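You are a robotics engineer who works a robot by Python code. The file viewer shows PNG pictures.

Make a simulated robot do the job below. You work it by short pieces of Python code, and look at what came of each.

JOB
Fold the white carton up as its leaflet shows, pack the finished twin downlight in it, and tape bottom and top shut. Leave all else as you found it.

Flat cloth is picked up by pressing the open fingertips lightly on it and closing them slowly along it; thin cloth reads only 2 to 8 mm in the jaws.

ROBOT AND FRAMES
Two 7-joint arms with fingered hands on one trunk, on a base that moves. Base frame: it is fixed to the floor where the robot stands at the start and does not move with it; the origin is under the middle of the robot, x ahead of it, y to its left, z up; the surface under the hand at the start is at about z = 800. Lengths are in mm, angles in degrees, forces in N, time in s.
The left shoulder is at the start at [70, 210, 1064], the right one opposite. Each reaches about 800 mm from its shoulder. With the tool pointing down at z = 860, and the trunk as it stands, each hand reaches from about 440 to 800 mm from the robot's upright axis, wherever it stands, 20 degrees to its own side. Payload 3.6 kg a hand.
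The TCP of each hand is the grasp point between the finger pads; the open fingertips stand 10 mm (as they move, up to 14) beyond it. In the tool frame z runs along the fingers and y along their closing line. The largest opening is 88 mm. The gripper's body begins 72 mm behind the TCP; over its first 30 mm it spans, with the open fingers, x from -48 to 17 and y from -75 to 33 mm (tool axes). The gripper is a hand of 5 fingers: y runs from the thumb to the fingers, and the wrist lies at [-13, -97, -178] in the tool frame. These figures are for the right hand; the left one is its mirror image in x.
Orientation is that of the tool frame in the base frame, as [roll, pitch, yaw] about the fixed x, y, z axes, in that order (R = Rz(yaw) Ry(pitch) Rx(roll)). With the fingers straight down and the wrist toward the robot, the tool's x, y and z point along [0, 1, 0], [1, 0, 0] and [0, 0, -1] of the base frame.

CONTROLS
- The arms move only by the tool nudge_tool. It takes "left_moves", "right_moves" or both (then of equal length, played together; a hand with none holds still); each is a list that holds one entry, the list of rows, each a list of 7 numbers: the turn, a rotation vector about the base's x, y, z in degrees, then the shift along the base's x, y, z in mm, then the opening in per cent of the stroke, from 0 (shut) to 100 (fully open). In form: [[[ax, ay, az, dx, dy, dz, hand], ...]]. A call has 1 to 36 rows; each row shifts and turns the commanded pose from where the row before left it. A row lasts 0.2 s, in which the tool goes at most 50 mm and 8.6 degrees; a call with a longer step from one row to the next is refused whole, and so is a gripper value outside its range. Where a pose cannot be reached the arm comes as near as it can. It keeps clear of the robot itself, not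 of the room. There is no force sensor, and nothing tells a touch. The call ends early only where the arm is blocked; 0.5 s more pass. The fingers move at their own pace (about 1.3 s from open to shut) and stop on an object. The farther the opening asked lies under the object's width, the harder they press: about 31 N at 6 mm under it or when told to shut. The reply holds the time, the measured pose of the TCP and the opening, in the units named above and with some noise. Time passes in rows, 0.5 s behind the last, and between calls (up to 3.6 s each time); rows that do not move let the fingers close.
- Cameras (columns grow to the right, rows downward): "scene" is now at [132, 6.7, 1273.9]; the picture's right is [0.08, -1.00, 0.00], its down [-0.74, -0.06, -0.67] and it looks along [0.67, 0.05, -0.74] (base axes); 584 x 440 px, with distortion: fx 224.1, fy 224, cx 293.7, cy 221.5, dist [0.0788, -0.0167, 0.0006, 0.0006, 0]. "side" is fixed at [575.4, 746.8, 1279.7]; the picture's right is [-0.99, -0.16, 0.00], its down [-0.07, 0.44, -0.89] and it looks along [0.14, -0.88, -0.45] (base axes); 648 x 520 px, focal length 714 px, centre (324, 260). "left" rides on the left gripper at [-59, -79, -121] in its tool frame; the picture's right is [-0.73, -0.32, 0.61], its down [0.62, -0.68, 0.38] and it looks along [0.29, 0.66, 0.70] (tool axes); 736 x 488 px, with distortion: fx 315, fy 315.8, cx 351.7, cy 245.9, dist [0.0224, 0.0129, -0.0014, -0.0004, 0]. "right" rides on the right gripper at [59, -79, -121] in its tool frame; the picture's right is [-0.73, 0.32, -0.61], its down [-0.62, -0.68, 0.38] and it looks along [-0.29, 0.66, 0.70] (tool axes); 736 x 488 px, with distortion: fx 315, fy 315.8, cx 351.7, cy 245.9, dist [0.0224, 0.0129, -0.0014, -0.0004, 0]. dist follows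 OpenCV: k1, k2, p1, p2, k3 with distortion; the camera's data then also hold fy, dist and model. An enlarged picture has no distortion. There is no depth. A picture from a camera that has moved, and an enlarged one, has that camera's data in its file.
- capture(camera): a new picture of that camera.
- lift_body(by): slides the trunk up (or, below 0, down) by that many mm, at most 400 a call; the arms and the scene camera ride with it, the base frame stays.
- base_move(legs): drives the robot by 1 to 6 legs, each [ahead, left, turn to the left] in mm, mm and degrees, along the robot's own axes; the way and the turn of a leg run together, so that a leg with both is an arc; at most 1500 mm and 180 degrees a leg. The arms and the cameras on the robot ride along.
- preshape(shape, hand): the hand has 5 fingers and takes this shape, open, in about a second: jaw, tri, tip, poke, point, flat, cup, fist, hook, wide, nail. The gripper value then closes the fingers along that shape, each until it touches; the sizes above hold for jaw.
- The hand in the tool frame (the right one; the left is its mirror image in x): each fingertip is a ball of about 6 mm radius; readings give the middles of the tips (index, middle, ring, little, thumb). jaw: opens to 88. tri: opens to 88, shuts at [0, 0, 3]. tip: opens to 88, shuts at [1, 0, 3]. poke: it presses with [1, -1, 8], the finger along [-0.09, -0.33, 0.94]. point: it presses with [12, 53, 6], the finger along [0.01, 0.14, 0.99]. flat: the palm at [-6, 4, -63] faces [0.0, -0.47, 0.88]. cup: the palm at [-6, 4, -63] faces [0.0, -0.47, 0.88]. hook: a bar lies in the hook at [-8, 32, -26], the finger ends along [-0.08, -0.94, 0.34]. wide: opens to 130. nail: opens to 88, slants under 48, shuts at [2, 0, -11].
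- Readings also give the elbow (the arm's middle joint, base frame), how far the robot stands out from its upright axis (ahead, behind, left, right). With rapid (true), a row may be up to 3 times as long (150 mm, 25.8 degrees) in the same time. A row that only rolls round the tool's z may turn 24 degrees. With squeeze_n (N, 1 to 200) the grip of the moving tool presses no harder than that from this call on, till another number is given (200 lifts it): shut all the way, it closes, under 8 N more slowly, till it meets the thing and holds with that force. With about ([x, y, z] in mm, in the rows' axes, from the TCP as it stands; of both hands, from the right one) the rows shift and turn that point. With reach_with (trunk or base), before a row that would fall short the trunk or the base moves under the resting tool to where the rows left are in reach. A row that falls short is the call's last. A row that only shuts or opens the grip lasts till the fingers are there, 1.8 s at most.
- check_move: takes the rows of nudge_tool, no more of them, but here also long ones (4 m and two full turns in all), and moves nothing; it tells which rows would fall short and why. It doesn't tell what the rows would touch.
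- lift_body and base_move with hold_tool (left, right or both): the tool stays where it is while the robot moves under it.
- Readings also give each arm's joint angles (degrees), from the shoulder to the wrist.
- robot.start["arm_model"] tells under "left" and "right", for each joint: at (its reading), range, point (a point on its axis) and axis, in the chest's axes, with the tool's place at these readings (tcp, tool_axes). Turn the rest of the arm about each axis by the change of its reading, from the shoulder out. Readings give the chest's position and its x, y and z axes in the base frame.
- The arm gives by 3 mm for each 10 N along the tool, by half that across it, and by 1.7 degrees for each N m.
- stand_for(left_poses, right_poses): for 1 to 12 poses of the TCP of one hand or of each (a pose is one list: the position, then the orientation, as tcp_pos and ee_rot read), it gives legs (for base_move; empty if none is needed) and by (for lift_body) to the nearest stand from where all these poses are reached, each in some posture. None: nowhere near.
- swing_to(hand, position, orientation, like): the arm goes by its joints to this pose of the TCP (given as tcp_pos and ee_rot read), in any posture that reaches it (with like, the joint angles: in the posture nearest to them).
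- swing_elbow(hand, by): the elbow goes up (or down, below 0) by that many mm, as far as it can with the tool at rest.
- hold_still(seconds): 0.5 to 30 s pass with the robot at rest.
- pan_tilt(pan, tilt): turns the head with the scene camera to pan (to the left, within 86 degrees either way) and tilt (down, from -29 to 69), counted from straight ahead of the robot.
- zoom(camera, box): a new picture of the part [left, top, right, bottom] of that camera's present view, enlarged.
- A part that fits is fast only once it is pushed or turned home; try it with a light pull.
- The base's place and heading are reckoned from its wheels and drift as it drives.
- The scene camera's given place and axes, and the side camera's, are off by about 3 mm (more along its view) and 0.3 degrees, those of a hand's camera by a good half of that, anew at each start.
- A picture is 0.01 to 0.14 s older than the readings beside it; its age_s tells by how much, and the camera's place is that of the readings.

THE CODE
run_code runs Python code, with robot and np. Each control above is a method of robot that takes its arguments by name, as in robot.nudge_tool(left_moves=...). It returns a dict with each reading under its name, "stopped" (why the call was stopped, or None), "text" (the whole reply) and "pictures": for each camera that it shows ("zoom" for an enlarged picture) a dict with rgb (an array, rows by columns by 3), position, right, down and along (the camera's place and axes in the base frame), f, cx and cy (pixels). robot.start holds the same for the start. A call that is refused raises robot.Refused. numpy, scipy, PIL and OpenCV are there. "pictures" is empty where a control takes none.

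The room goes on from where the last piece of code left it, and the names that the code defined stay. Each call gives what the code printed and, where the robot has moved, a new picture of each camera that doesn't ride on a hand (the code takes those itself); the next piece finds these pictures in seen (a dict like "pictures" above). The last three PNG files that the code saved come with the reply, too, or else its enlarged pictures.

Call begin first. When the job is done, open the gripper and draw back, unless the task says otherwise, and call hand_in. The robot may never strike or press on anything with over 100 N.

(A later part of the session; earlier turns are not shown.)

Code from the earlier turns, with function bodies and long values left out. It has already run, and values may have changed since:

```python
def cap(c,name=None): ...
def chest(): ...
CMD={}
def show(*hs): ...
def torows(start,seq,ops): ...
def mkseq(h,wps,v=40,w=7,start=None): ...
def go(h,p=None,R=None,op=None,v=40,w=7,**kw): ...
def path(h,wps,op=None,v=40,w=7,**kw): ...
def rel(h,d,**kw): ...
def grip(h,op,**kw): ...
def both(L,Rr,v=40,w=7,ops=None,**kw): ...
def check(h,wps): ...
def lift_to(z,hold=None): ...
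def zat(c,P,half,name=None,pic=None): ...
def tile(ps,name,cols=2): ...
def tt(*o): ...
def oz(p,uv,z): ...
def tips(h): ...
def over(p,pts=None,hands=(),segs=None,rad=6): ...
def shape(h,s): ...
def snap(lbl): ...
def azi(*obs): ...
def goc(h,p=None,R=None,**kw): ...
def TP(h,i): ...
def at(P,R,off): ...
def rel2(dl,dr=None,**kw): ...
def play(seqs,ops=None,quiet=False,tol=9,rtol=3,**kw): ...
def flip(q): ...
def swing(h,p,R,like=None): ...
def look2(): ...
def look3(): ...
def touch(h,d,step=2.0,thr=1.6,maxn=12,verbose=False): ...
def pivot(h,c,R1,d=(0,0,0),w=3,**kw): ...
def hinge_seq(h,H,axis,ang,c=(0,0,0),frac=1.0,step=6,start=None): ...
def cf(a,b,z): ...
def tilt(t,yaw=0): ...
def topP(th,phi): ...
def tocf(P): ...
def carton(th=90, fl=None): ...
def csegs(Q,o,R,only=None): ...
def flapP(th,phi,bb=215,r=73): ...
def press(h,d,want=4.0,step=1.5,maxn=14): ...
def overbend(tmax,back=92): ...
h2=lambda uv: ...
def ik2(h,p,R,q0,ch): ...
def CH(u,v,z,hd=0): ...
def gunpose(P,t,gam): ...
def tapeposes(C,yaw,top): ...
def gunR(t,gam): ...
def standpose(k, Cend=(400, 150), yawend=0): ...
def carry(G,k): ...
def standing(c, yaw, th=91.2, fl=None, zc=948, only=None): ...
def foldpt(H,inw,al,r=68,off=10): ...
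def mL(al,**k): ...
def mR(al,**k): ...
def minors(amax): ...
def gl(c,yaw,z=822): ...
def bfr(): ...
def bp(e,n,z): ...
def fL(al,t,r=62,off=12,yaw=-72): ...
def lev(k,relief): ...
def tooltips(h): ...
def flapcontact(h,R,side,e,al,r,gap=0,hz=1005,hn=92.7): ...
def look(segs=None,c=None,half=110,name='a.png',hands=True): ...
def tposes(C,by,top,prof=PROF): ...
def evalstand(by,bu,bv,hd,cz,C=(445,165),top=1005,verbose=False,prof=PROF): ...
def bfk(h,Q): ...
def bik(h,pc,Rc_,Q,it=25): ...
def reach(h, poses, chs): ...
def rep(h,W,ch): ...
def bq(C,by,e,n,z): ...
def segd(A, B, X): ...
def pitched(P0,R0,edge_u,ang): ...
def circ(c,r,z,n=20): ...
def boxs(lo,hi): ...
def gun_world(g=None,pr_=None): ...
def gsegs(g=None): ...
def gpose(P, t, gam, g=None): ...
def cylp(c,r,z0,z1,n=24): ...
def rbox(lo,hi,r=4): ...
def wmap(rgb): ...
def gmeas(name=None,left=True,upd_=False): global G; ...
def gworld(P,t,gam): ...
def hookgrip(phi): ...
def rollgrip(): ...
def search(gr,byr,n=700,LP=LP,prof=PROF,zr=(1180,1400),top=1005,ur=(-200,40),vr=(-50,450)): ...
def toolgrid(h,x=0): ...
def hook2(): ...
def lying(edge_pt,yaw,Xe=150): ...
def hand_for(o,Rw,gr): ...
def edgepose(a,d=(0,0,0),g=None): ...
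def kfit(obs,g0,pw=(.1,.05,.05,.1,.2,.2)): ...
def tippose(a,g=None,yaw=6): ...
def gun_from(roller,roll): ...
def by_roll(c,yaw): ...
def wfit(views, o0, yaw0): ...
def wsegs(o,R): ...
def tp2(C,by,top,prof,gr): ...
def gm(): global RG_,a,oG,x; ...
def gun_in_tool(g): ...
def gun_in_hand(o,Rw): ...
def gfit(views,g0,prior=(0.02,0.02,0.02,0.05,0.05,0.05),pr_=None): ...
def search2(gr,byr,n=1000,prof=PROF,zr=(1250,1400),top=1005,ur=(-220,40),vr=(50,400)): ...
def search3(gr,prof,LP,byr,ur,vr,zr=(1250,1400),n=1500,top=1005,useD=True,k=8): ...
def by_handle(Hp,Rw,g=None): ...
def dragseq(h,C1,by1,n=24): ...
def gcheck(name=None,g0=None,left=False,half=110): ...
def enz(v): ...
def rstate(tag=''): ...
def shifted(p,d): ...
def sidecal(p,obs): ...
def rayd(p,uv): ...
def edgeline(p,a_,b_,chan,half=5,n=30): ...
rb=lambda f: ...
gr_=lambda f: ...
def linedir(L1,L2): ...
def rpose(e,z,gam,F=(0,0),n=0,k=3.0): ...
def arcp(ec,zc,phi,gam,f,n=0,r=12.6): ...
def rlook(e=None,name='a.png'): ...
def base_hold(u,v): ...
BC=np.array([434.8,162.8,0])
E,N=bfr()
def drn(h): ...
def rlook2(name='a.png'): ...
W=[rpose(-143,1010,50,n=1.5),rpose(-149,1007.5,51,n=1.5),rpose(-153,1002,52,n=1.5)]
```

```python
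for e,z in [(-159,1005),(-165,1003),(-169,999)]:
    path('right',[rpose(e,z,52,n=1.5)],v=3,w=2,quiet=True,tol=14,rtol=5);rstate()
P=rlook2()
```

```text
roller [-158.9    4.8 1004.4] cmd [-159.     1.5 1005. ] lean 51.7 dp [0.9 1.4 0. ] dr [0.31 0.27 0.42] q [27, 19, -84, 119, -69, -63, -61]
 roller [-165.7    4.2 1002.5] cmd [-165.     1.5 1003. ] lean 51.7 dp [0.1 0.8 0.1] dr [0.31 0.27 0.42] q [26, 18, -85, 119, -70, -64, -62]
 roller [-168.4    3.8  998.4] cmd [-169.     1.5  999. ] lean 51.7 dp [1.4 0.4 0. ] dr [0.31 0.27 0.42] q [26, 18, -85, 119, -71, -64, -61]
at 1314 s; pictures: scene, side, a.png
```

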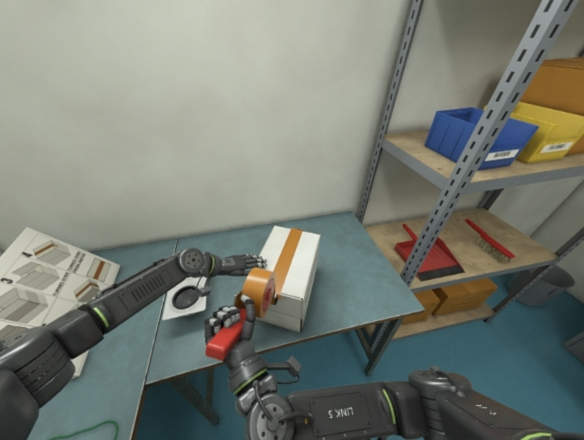

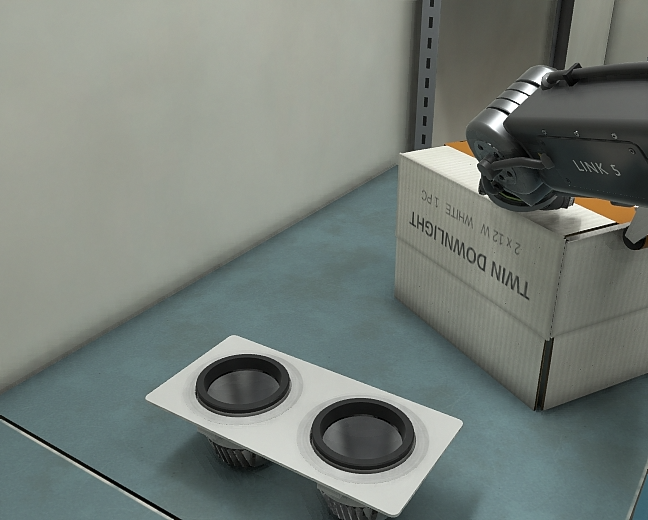

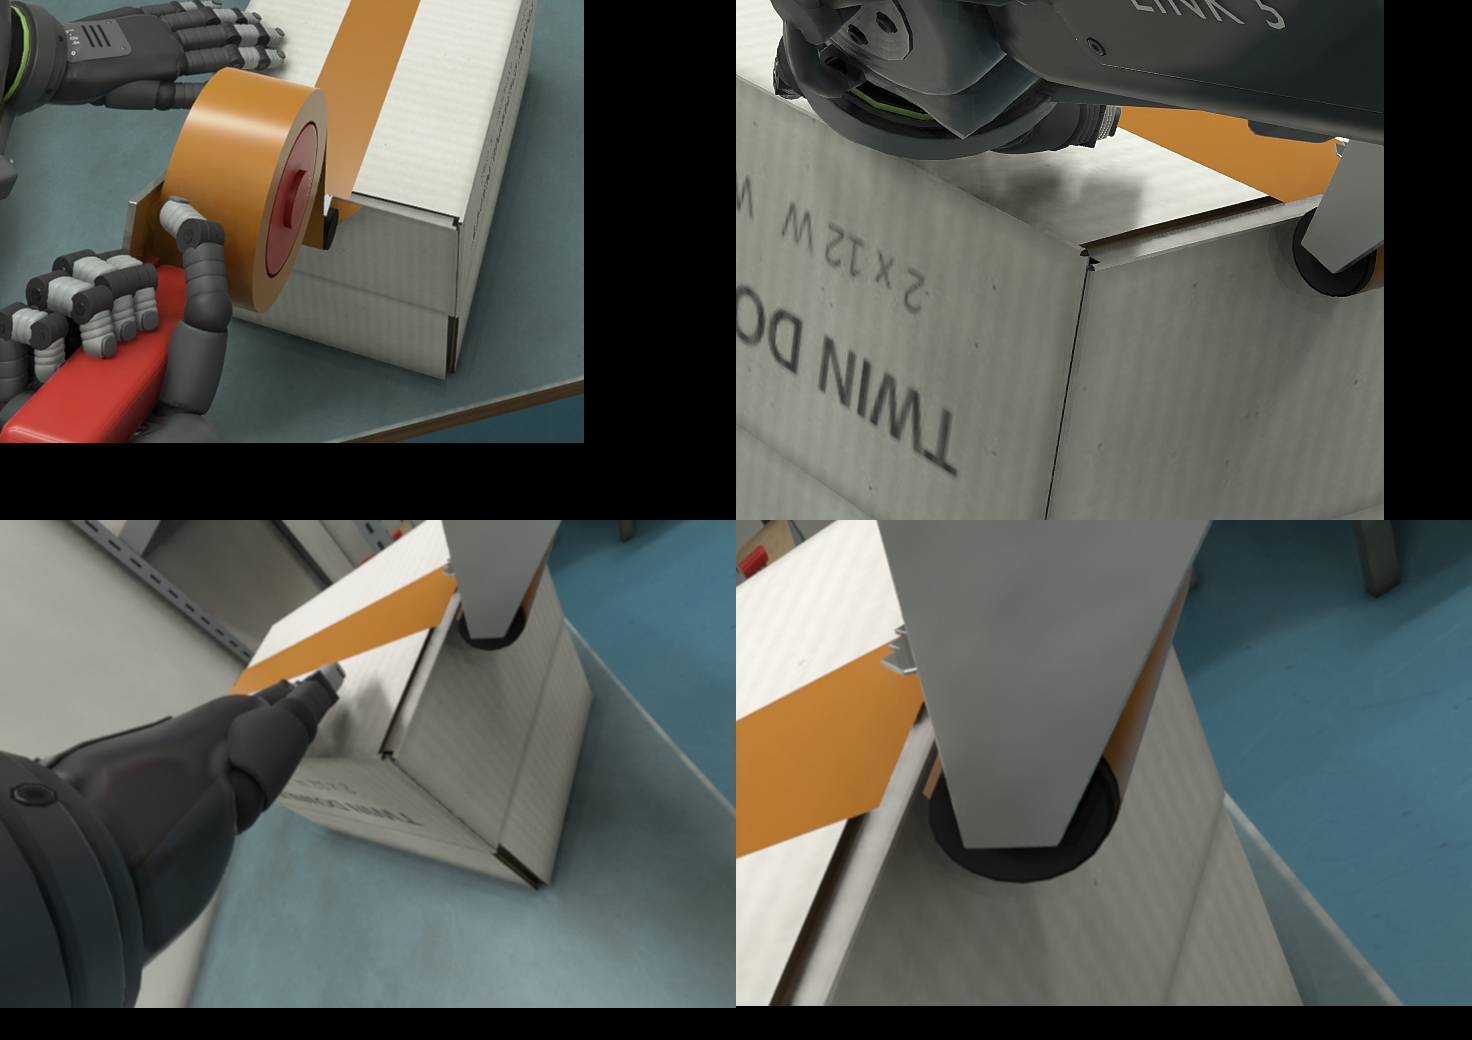

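```python
for e,z in [(-162,998),(-157,997),(-153,996)]:
    path('right',[rpose(e,z,52,n=-0.5)],v=3,w=2,quiet=True,tol=14,rtol=5);rstate()
P=rlook2()
```

```text
roller [-162.1    2.   996.9] cmd [-162.    -0.5  998. ] lean 51.7 dp [ 0.7  0.6 -0.5] dr [0.31 0.27 0.42] q [26, 19, -85, 119, -70, -63, -60]
 roller [-159.1    2.9  994.7] cmd [-157.    -0.5  997. ] lean 50.9 dp [ 1.5  1.6 -0.1] dr [0.36 1.08 0.3 ] q [27, 19, -85, 118, -69, -64, -59]
 roller [-157.6    2.6  992.1] cmd [-153.    -0.5  996. ] lean 50.7 dp [-0.4  1.7 -1.4] dr [0.28 1.25 0.22] q [27, 19, -84, 118, -69, -63, -59]
at 1318 s; pictures: scene, side, a.png
```

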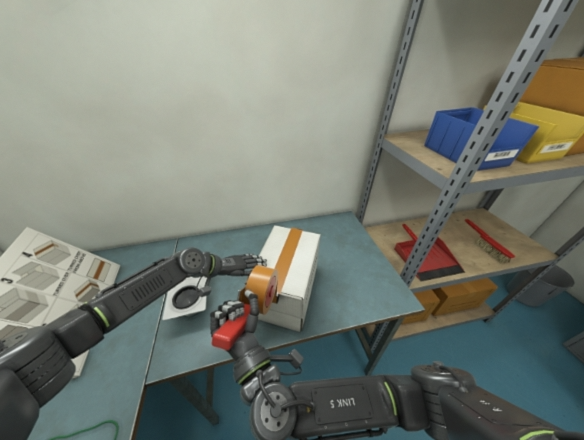

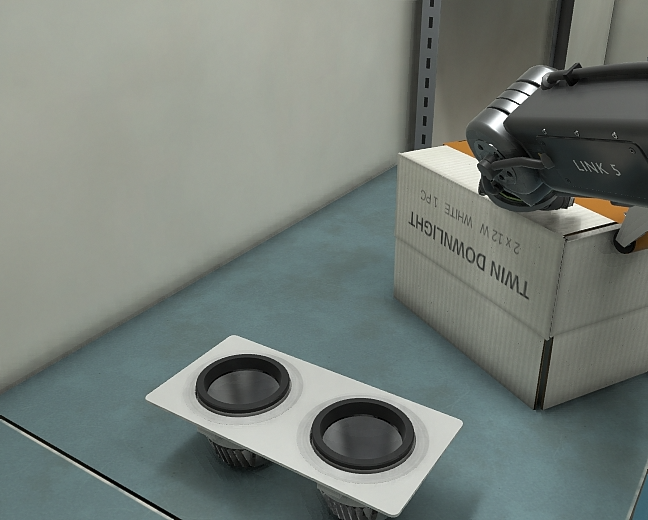

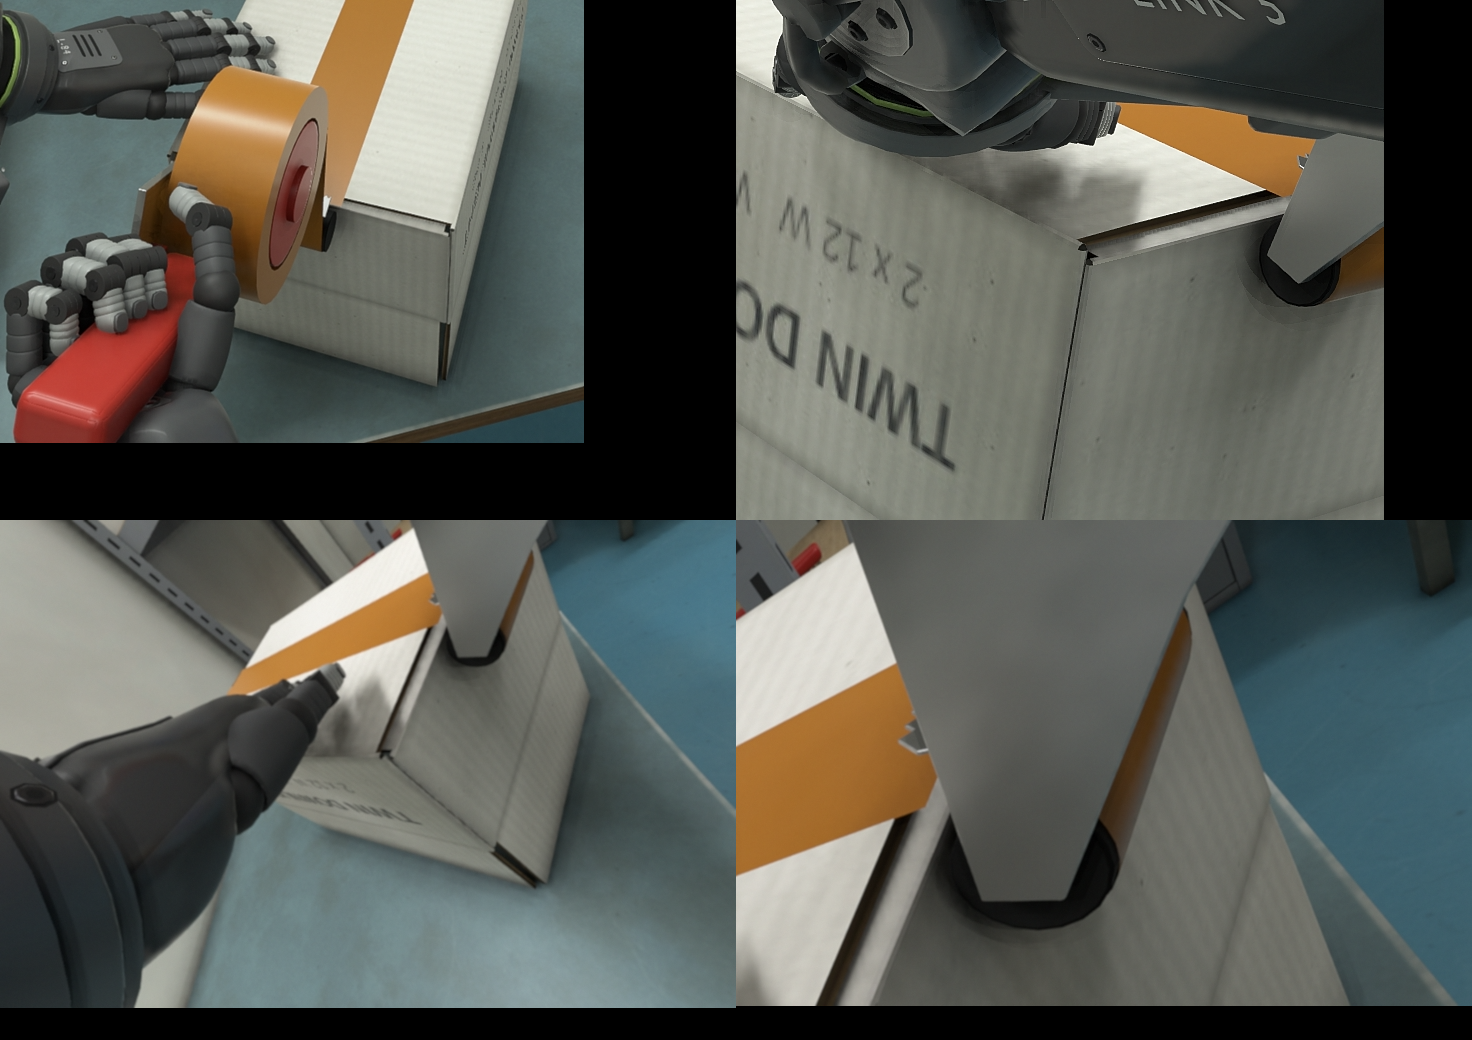

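```python
go('left',CMD['left'][0]+[0,0,-3],v=2)
for e,z in [(-152,990),(-152,982),(-152,972)]:
    path('right',[rpose(e,z,52,n=-1)],v=3,w=2,quiet=True,tol=14,rtol=5);rstate()
P=rlook2()
```

```text
left: p=[388.51 315.26 973.7 ] z=[  6. -16. -99.] y=[ 33. -93.  17.] op=0.0 elb=[ 121.  595. 1216.] q=[ 55.  31. -73.  66. 100. -39. -53.] dp=[ 0.71 -0.53  5.78] dr=[-1.56 -0.98 -0.21]
  chest [-206.68  276.91 1370.8 ] t 1318.5
 roller [-157.6    1.9  987.8] cmd [-152.   -1.  990.] lean 50.5 dp [-0.6  1.5  0.7] dr [0.32 1.46 0.18] q [27, 19, -84, 118, -69, -63, -58]
 roller [-156.5    1.4  977.2] cmd [-152.   -1.  982.] lean 50.7 dp [-0.   1.  -2.1] dr [0.33 1.34 0.12] q [26, 20, -85, 116, -71, -63, -56]
 roller [-156.7    1.1  970.1] cmd [-152.   -1.  972.] lean 50.7 dp [-0.2  0.4  0.8] dr [0.33 1.34 0.32] q [26, 20, -85, 115, -72, -62, -54]
at 1322 s; pictures: scene, side, a.png
```

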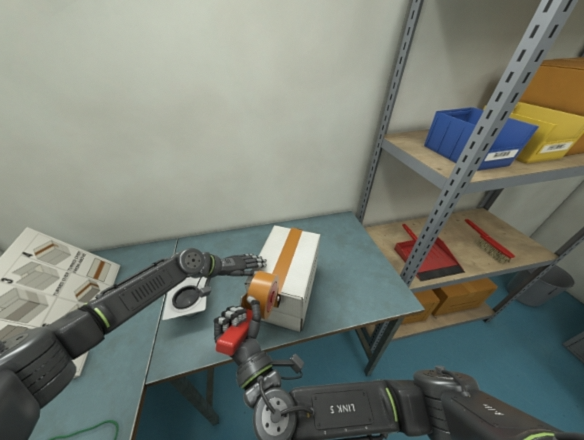

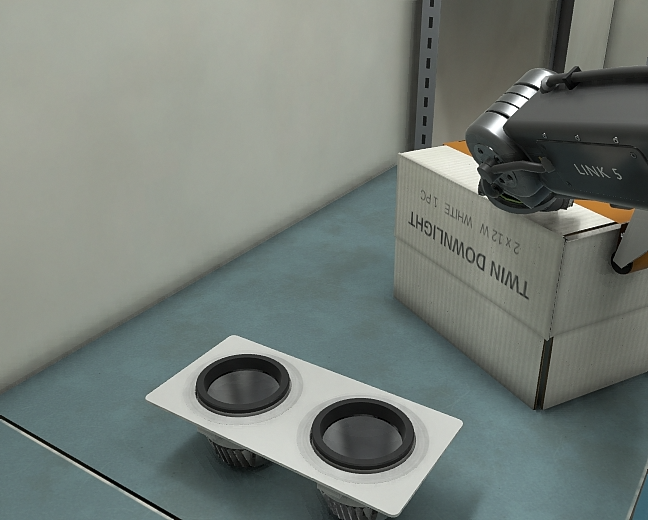

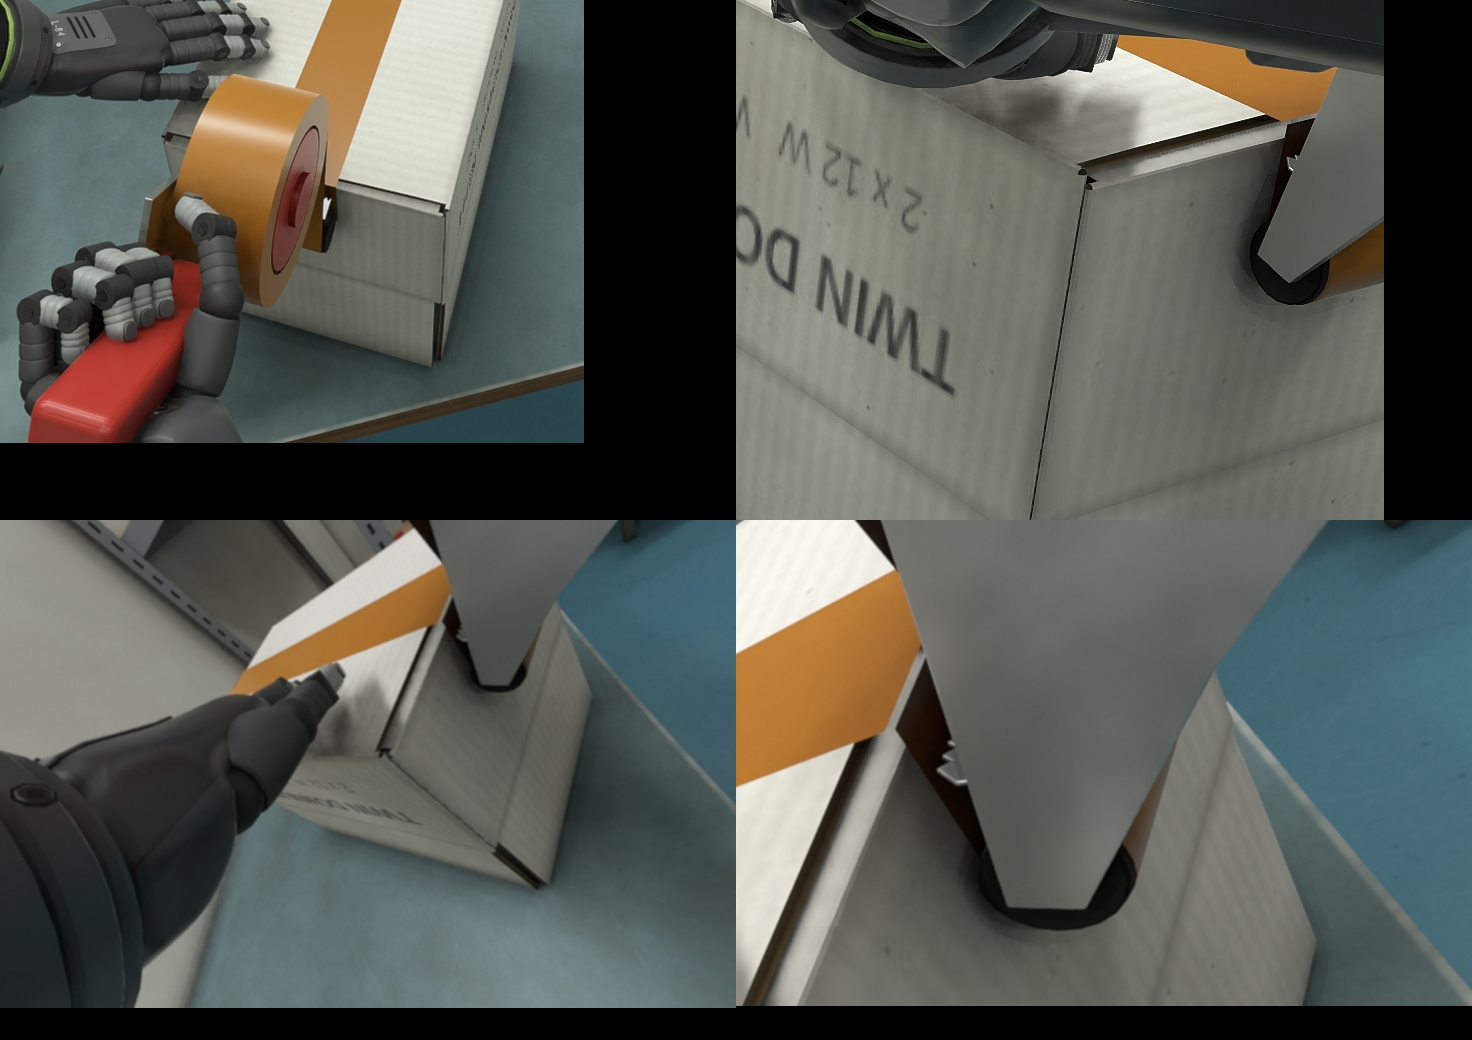

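```python
for e,z,g in [(-151.5,960,53),(-151,950,53.5),(-151,940,54)]:
    path('right',[rpose(e,z,g,n=-1)],v=3,w=2,quiet=True,tol=14,rtol=5);rstate()
P=rlook2()
for (e,z,g) in [(-166,925,45),(-168,912,35),(-175,912,25),(-185,912,15)]:
    p,R=rpose(e,z,g,n=-1);rep('right',[(p,R)],chest())
    o,Rw=gworld(bp(e,-1,z),-E,g);print('  roll',enz(o+Rw@[105.6,57.6,0]-BC).round(),'blade',enz(o+Rw@[12,25.8,0]-BC).round(1))
```

```text
roller [-158.4    0.1  954.1] cmd [-151.5   -1.   960. ] lean 51.5 dp [-1.9 -0.7 -2.8] dr [ 0.55  1.48 -0.04] q [25, 19, -86, 111, -76, -63, -51]
 roller [-156.9    3.1  945.7] cmd [-151.   -1.  950.] lean 52.0 dp [-1.   2.4 -1.1] dr [0.41 1.47 0.15] q [24, 19, -87, 109, -78, -62, -49]
 roller [-157.7    1.6  934.1] cmd [-151.   -1.  940.] lean 52.5 dp [-1.6 -0.  -2.5] dr [0.71 1.53 0.12] q [25, 19, -88, 107, -80, -64, -46]
[ 217.  298. 1131.] 19 [ 20.  19. -80. 111. -72. -57. -51.] wr [  22.  259. 1091.] el [ -54.  -23. 1091.]
  roll [-200.   -1. 1040.] blade [-156.2   -1.   951.7]
[ 249.  281. 1130.] 22 [ 27.  22. -80. 114. -56. -59. -49.] wr [  49.  245. 1118.] el [ -25.  -38. 1109.]
  roll [-181.   -1. 1032.] blade [-153.7   -1.   936.6]
[ 277.  267. 1136.] 19 [ 35.  24. -80. 117. -39. -62. -47.] wr [  78.  230. 1151.] el [   7.  -53. 1135.]
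  roll [-167.   -1. 1032.] blade [-156.7   -1.   933.8]
[ 302.  253. 1135.] 20 [ 24.  20. -60. 117. -24. -54. -63.] wr [ 108.  215. 1178.] el [ -30.  -33. 1105.]
  roll [-157.   -1. 1029.] blade [-163.2   -1.   930.3]
at 1327 s; pictures: scene, side, a.png
```

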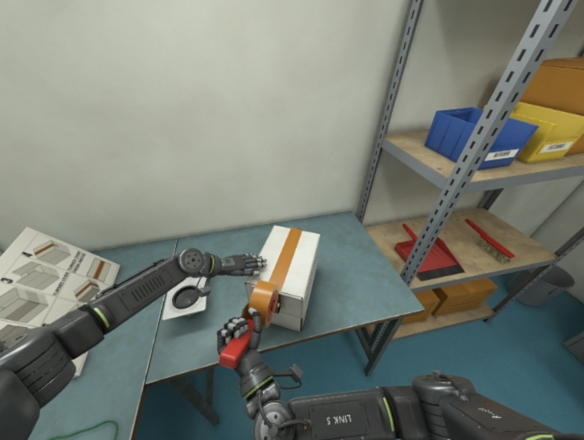

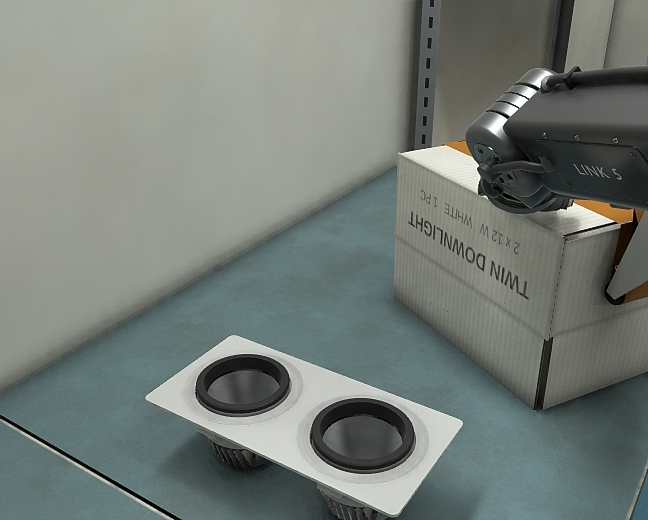

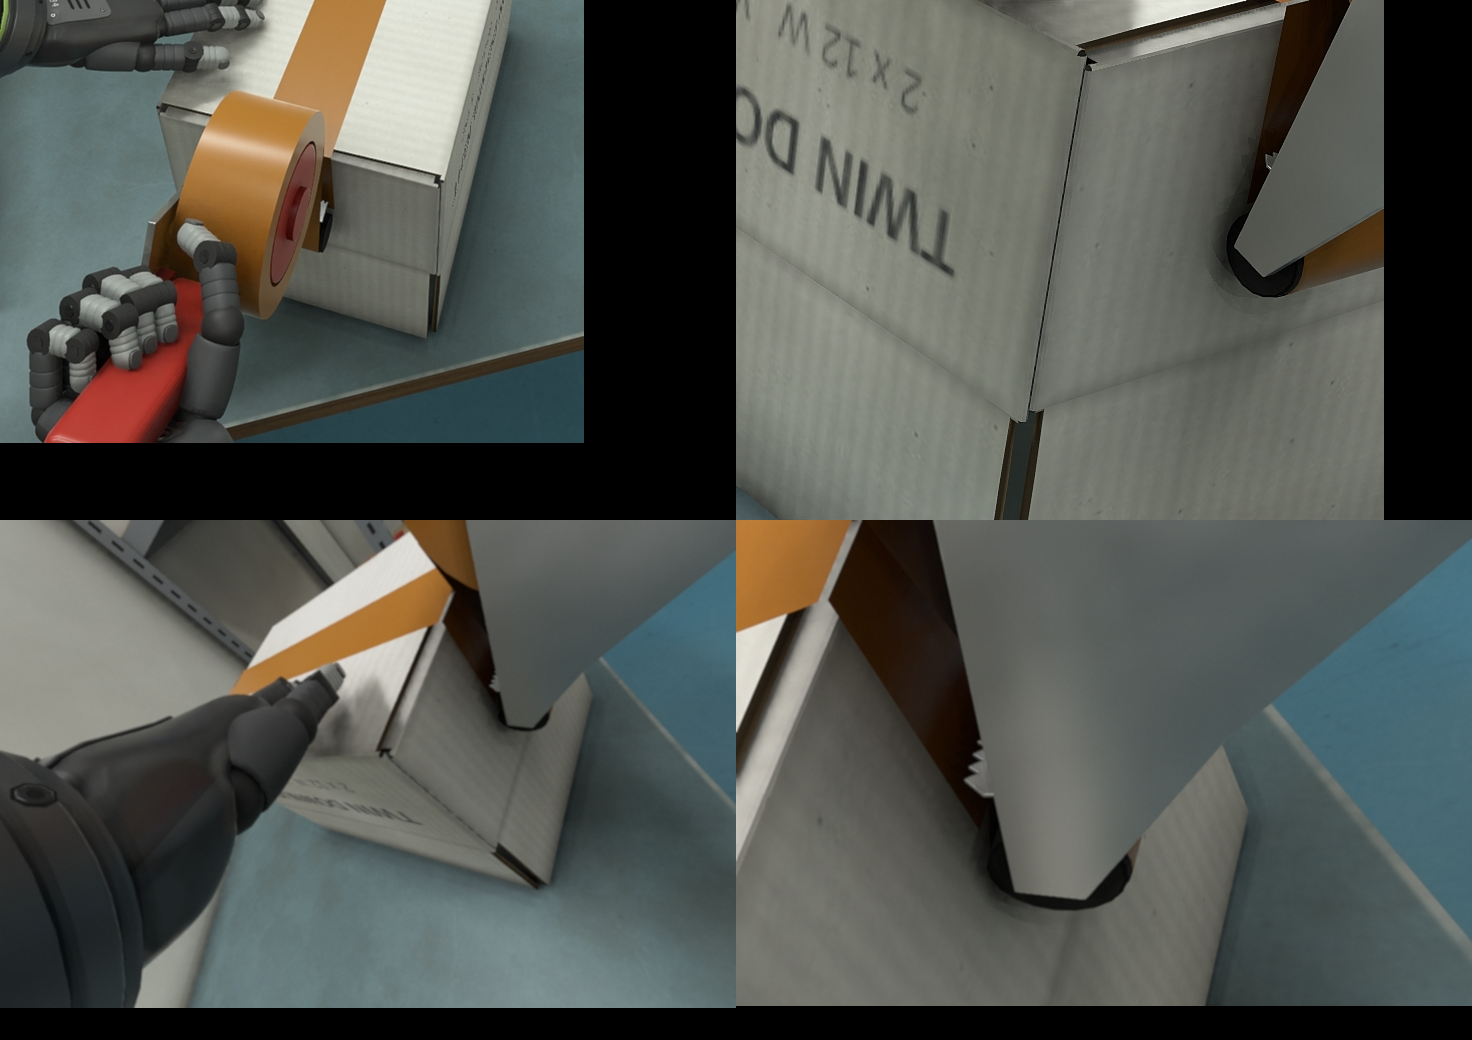

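```python
for e,z,g in [(-153,940,49),(-154,940,44)]:
    path('right',[rpose(e,z,g,n=-1)],v=5,w=1.5,quiet=True,tol=14,rtol=5);rstate()
o,Rw=gun_world();c=o+[0,0,30]
P=[zat('scene',c,49),zat('side',c,70),cap('left'),zat('left',c,130)];tile(P,'a.png',2)
```

```text
roller [-157.     2.   935.9] cmd [-153.   -1.  940.] lean 48.0 dp [-0.3  1.4 -2.1] dr [ 0.44  1.04 -0.01] q [25, 20, -86, 111, -73, -62, -49]
 roller [-158.2    0.5  937.4] cmd [-154.   -1.  940.] lean 43.3 dp [-1.5  0.  -1.4] dr [ 0.44  0.74 -0.13] q [26, 21, -83, 114, -66, -61, -51]
at 1329 s; pictures: scene, side, a.png
```

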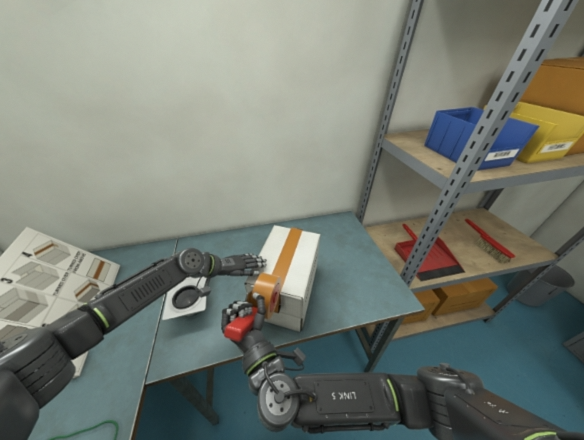

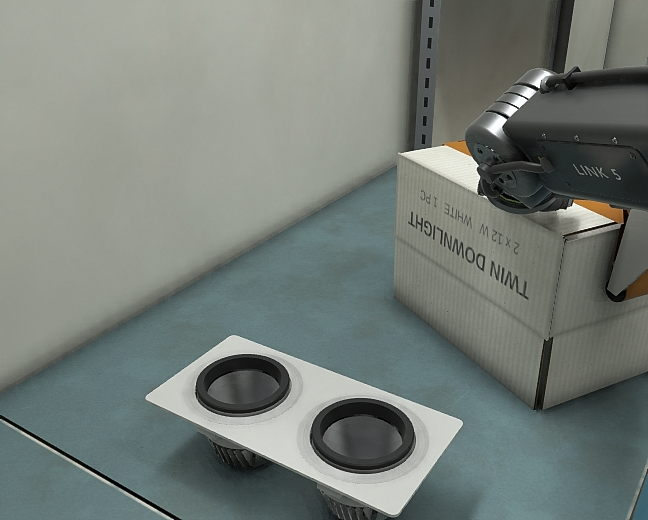

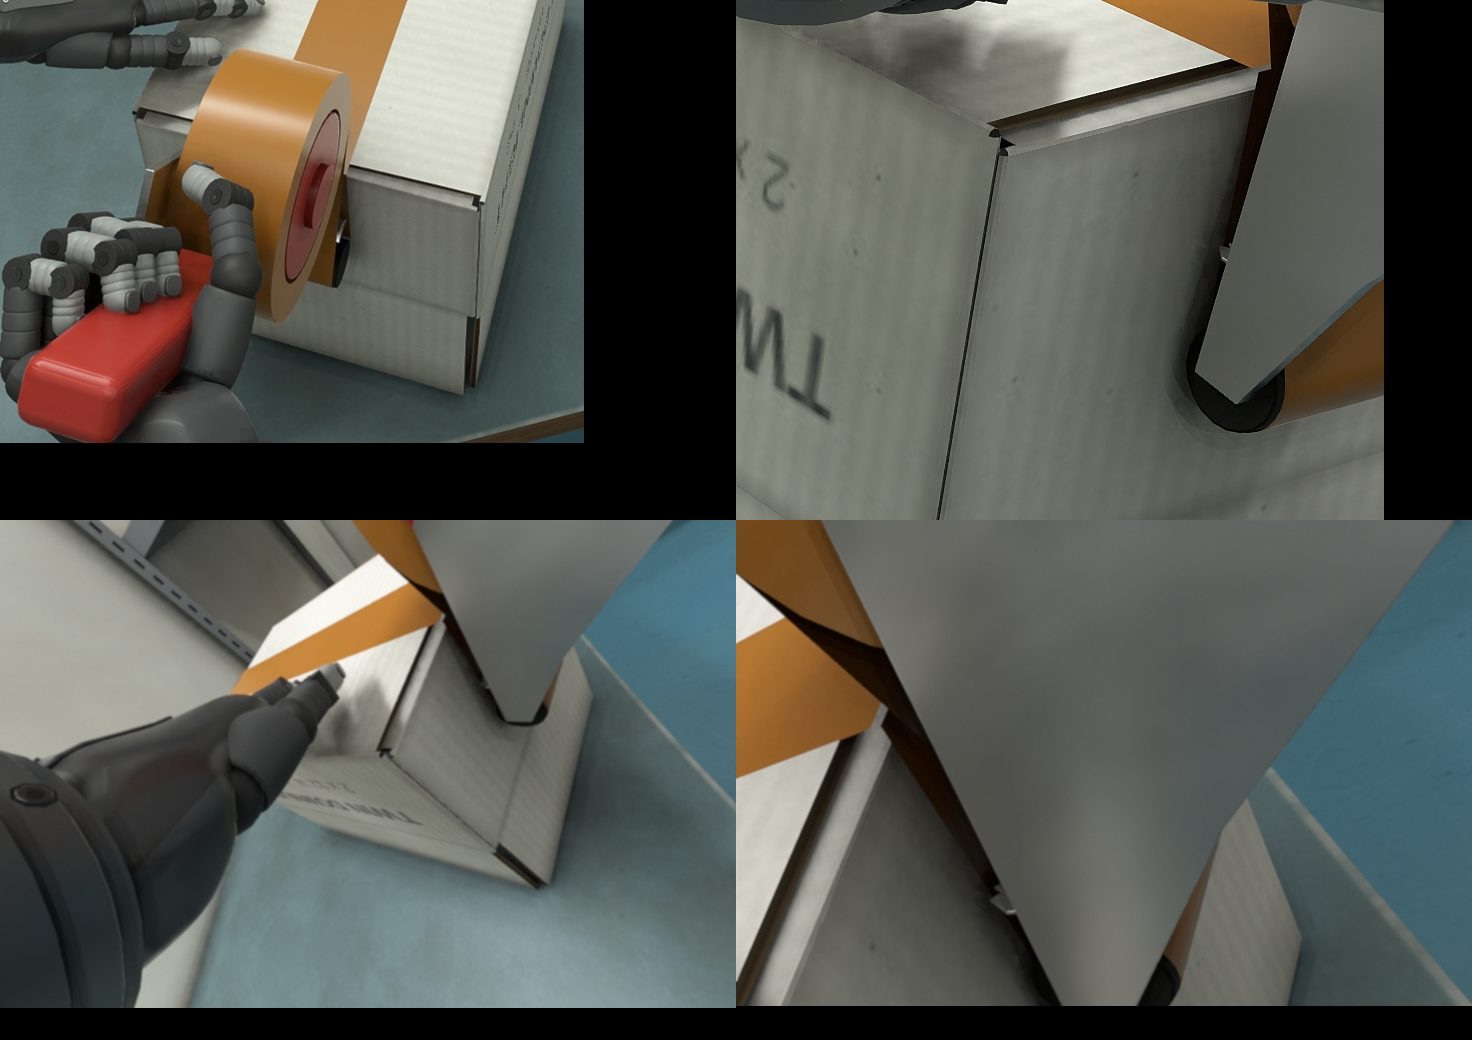

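```python
for e,z,g in [(-154,940,40),(-155,940,36)]:
    path('right',[rpose(e,z,g,n=-1)],v=5,w=1.0,quiet=True,tol=14,rtol=5);rstate()
o,Rw=gun_world();c=o+[0,0,30]
P=[zat('scene',c,49),zat('side',c,70),cap('left'),zat('left',c,130)];tile(P,'a.png',2)
```

```text
roller [-158.5    1.3  938.2] cmd [-154.   -1.  940.] lean 39.1 dp [-1.   0.3 -0.5] dr [ 0.61  0.93 -0.22] q [27, 22, -80, 116, -59, -60, -52]
 roller [-162.9   -0.1  938.8] cmd [-155.   -1.  940.] lean 34.7 dp [-2.9 -0.1  0.1] dr [ 0.28  1.33 -0.09] q [28, 22, -78, 118, -51, -60, -54]
at 1332 s; pictures: scene, side, a.png
```

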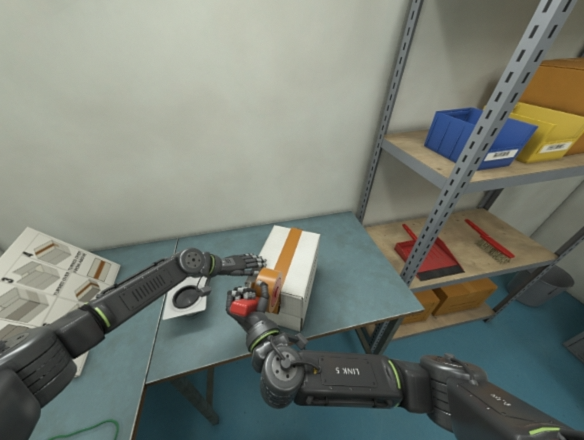

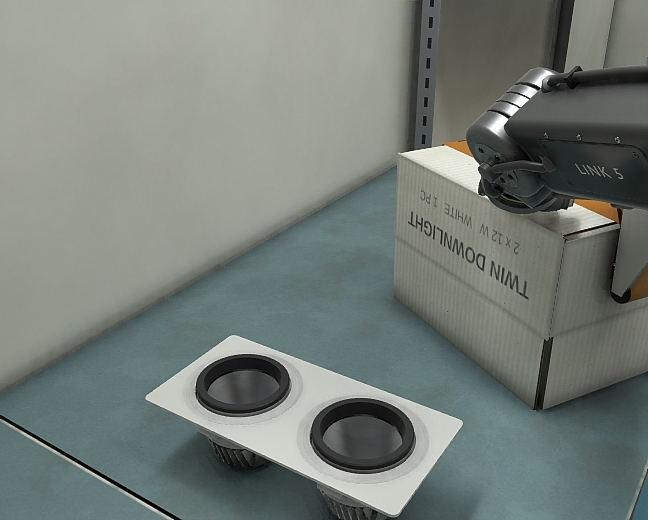

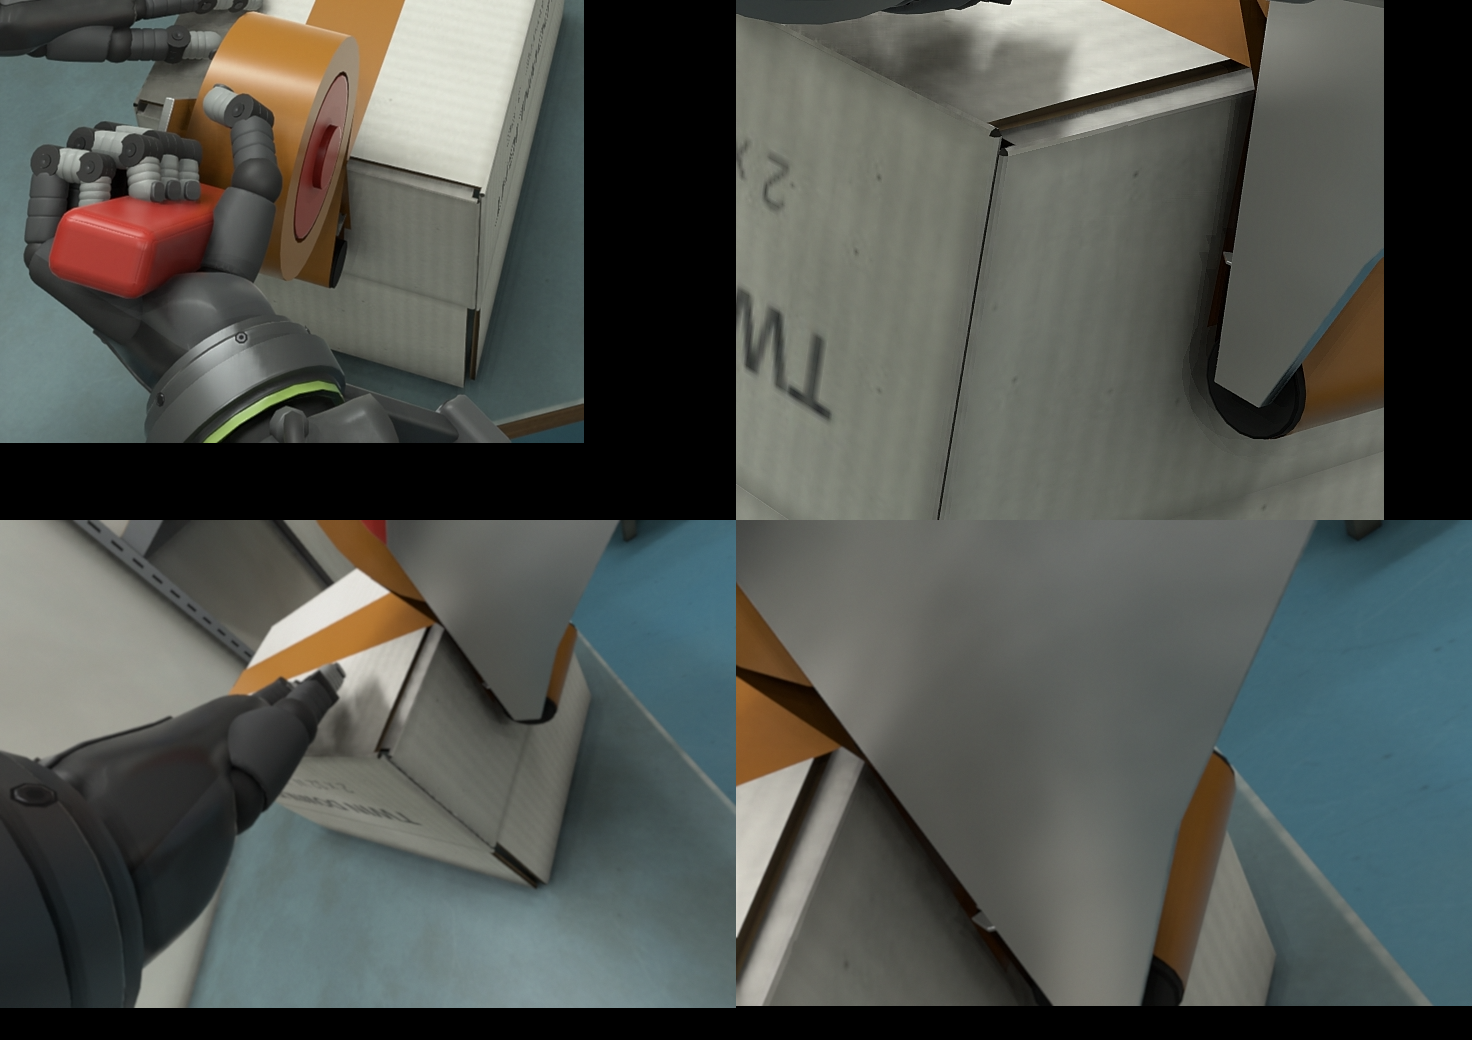

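```python
path('right',[rpose(-166,940,40,n=-1),rpose(-174,938,44,n=-1)],v=4,w=1.5,quiet=True,tol=14,rtol=5);rstate()
o,Rw=gun_world();c=o+[0,0,15]+E*10
P=[zat('scene',c,49),zat('side',c,60),cap('left'),zat('left',c,110)];tile(P,'a.png',2)
```

```text
roller [-175.5    1.8  937.2] cmd [-174.   -1.  938.] lean 43.7 dp [-0.4  1.1 -0.2] dr [0.32 0.33 0.34] q [25, 20, -85, 114, -68, -63, -52]
at 1336 s; pictures: scene, side, a.png
```

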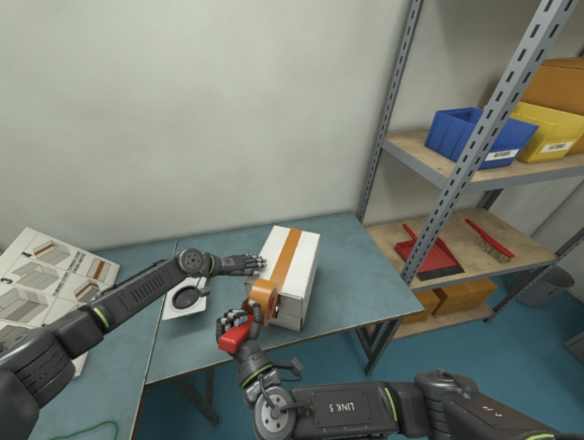

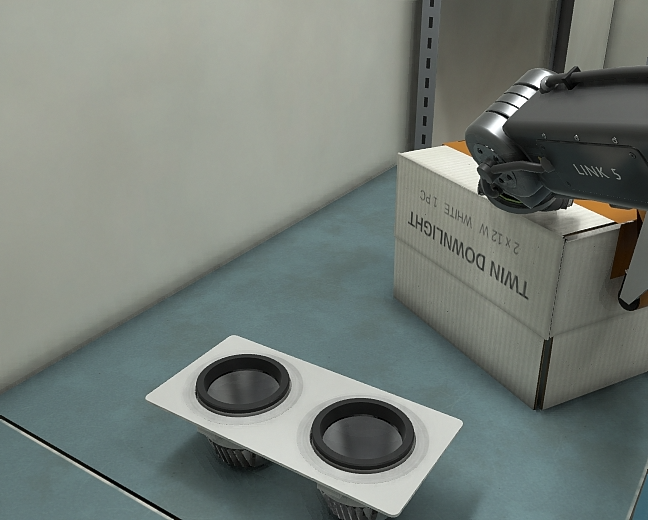

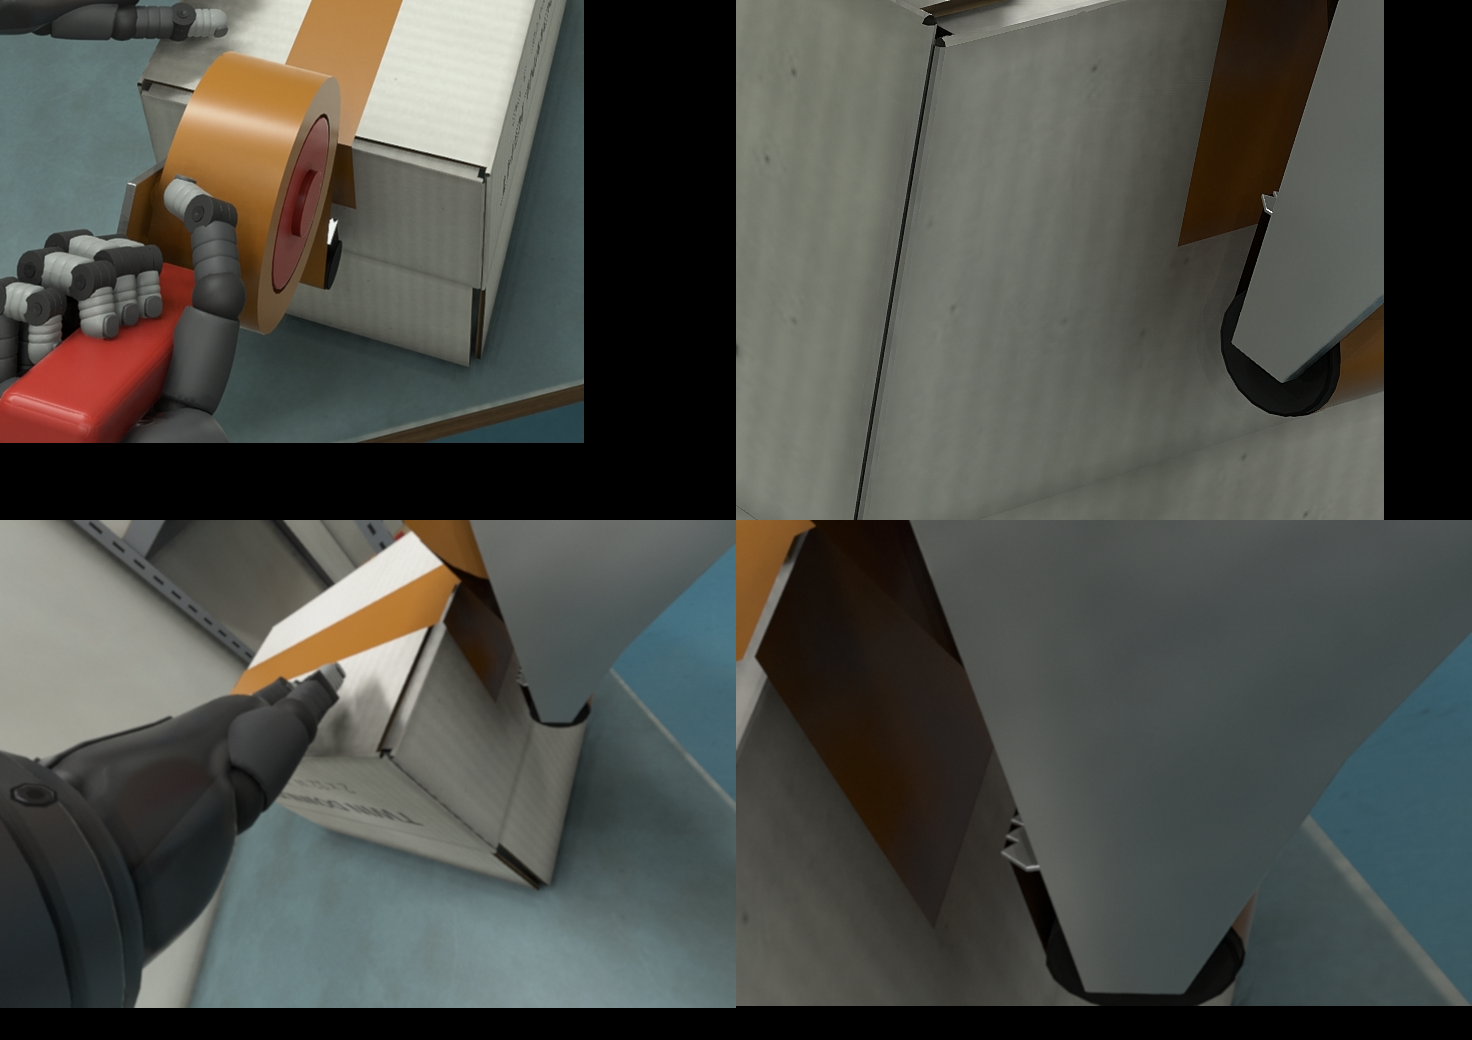

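```python
path('right',[rpose(-215,945,40,n=-1),rpose(-240,1000,30,n=-30)],v=20,w=4,quiet=True);rstate()
go('left',CMD['left'][0]+[0,0,15],v=5,quiet=True)
go('left',CMD['left'][0]+N*40+[0,0,70],v=25)
P=[zat('scene',bp(0,0,960),70),zat('side',bp(0,0,960),170),cap('left'),cap('right')];tile(P,'a.png',2)
```

```text
roller [-239.   -26.7  998.7] cmd [-240.  -30. 1000.] lean 29.9 dp [ 1.3  2.1 -1.1] dr [0.3  0.08 0.08] q [17, 16, -72, 136, -46, -68, -76]
left: p=[ 404.94  351.15 1053.2 ] z=[  5. -13. -99.] y=[ 33. -93.  14.] op=80.7 elb=[ 130.  627. 1261.] q=[ 63.  38. -74.  73. 101. -47. -46.] dp=[-1.46 -0.06  0.28] dr=[-0.09 -0.03 -0.1 ]
  chest [-201.99  276.5  1368.3 ] t 1341.9
at 1342 s; pictures: scene, side, a.png
```

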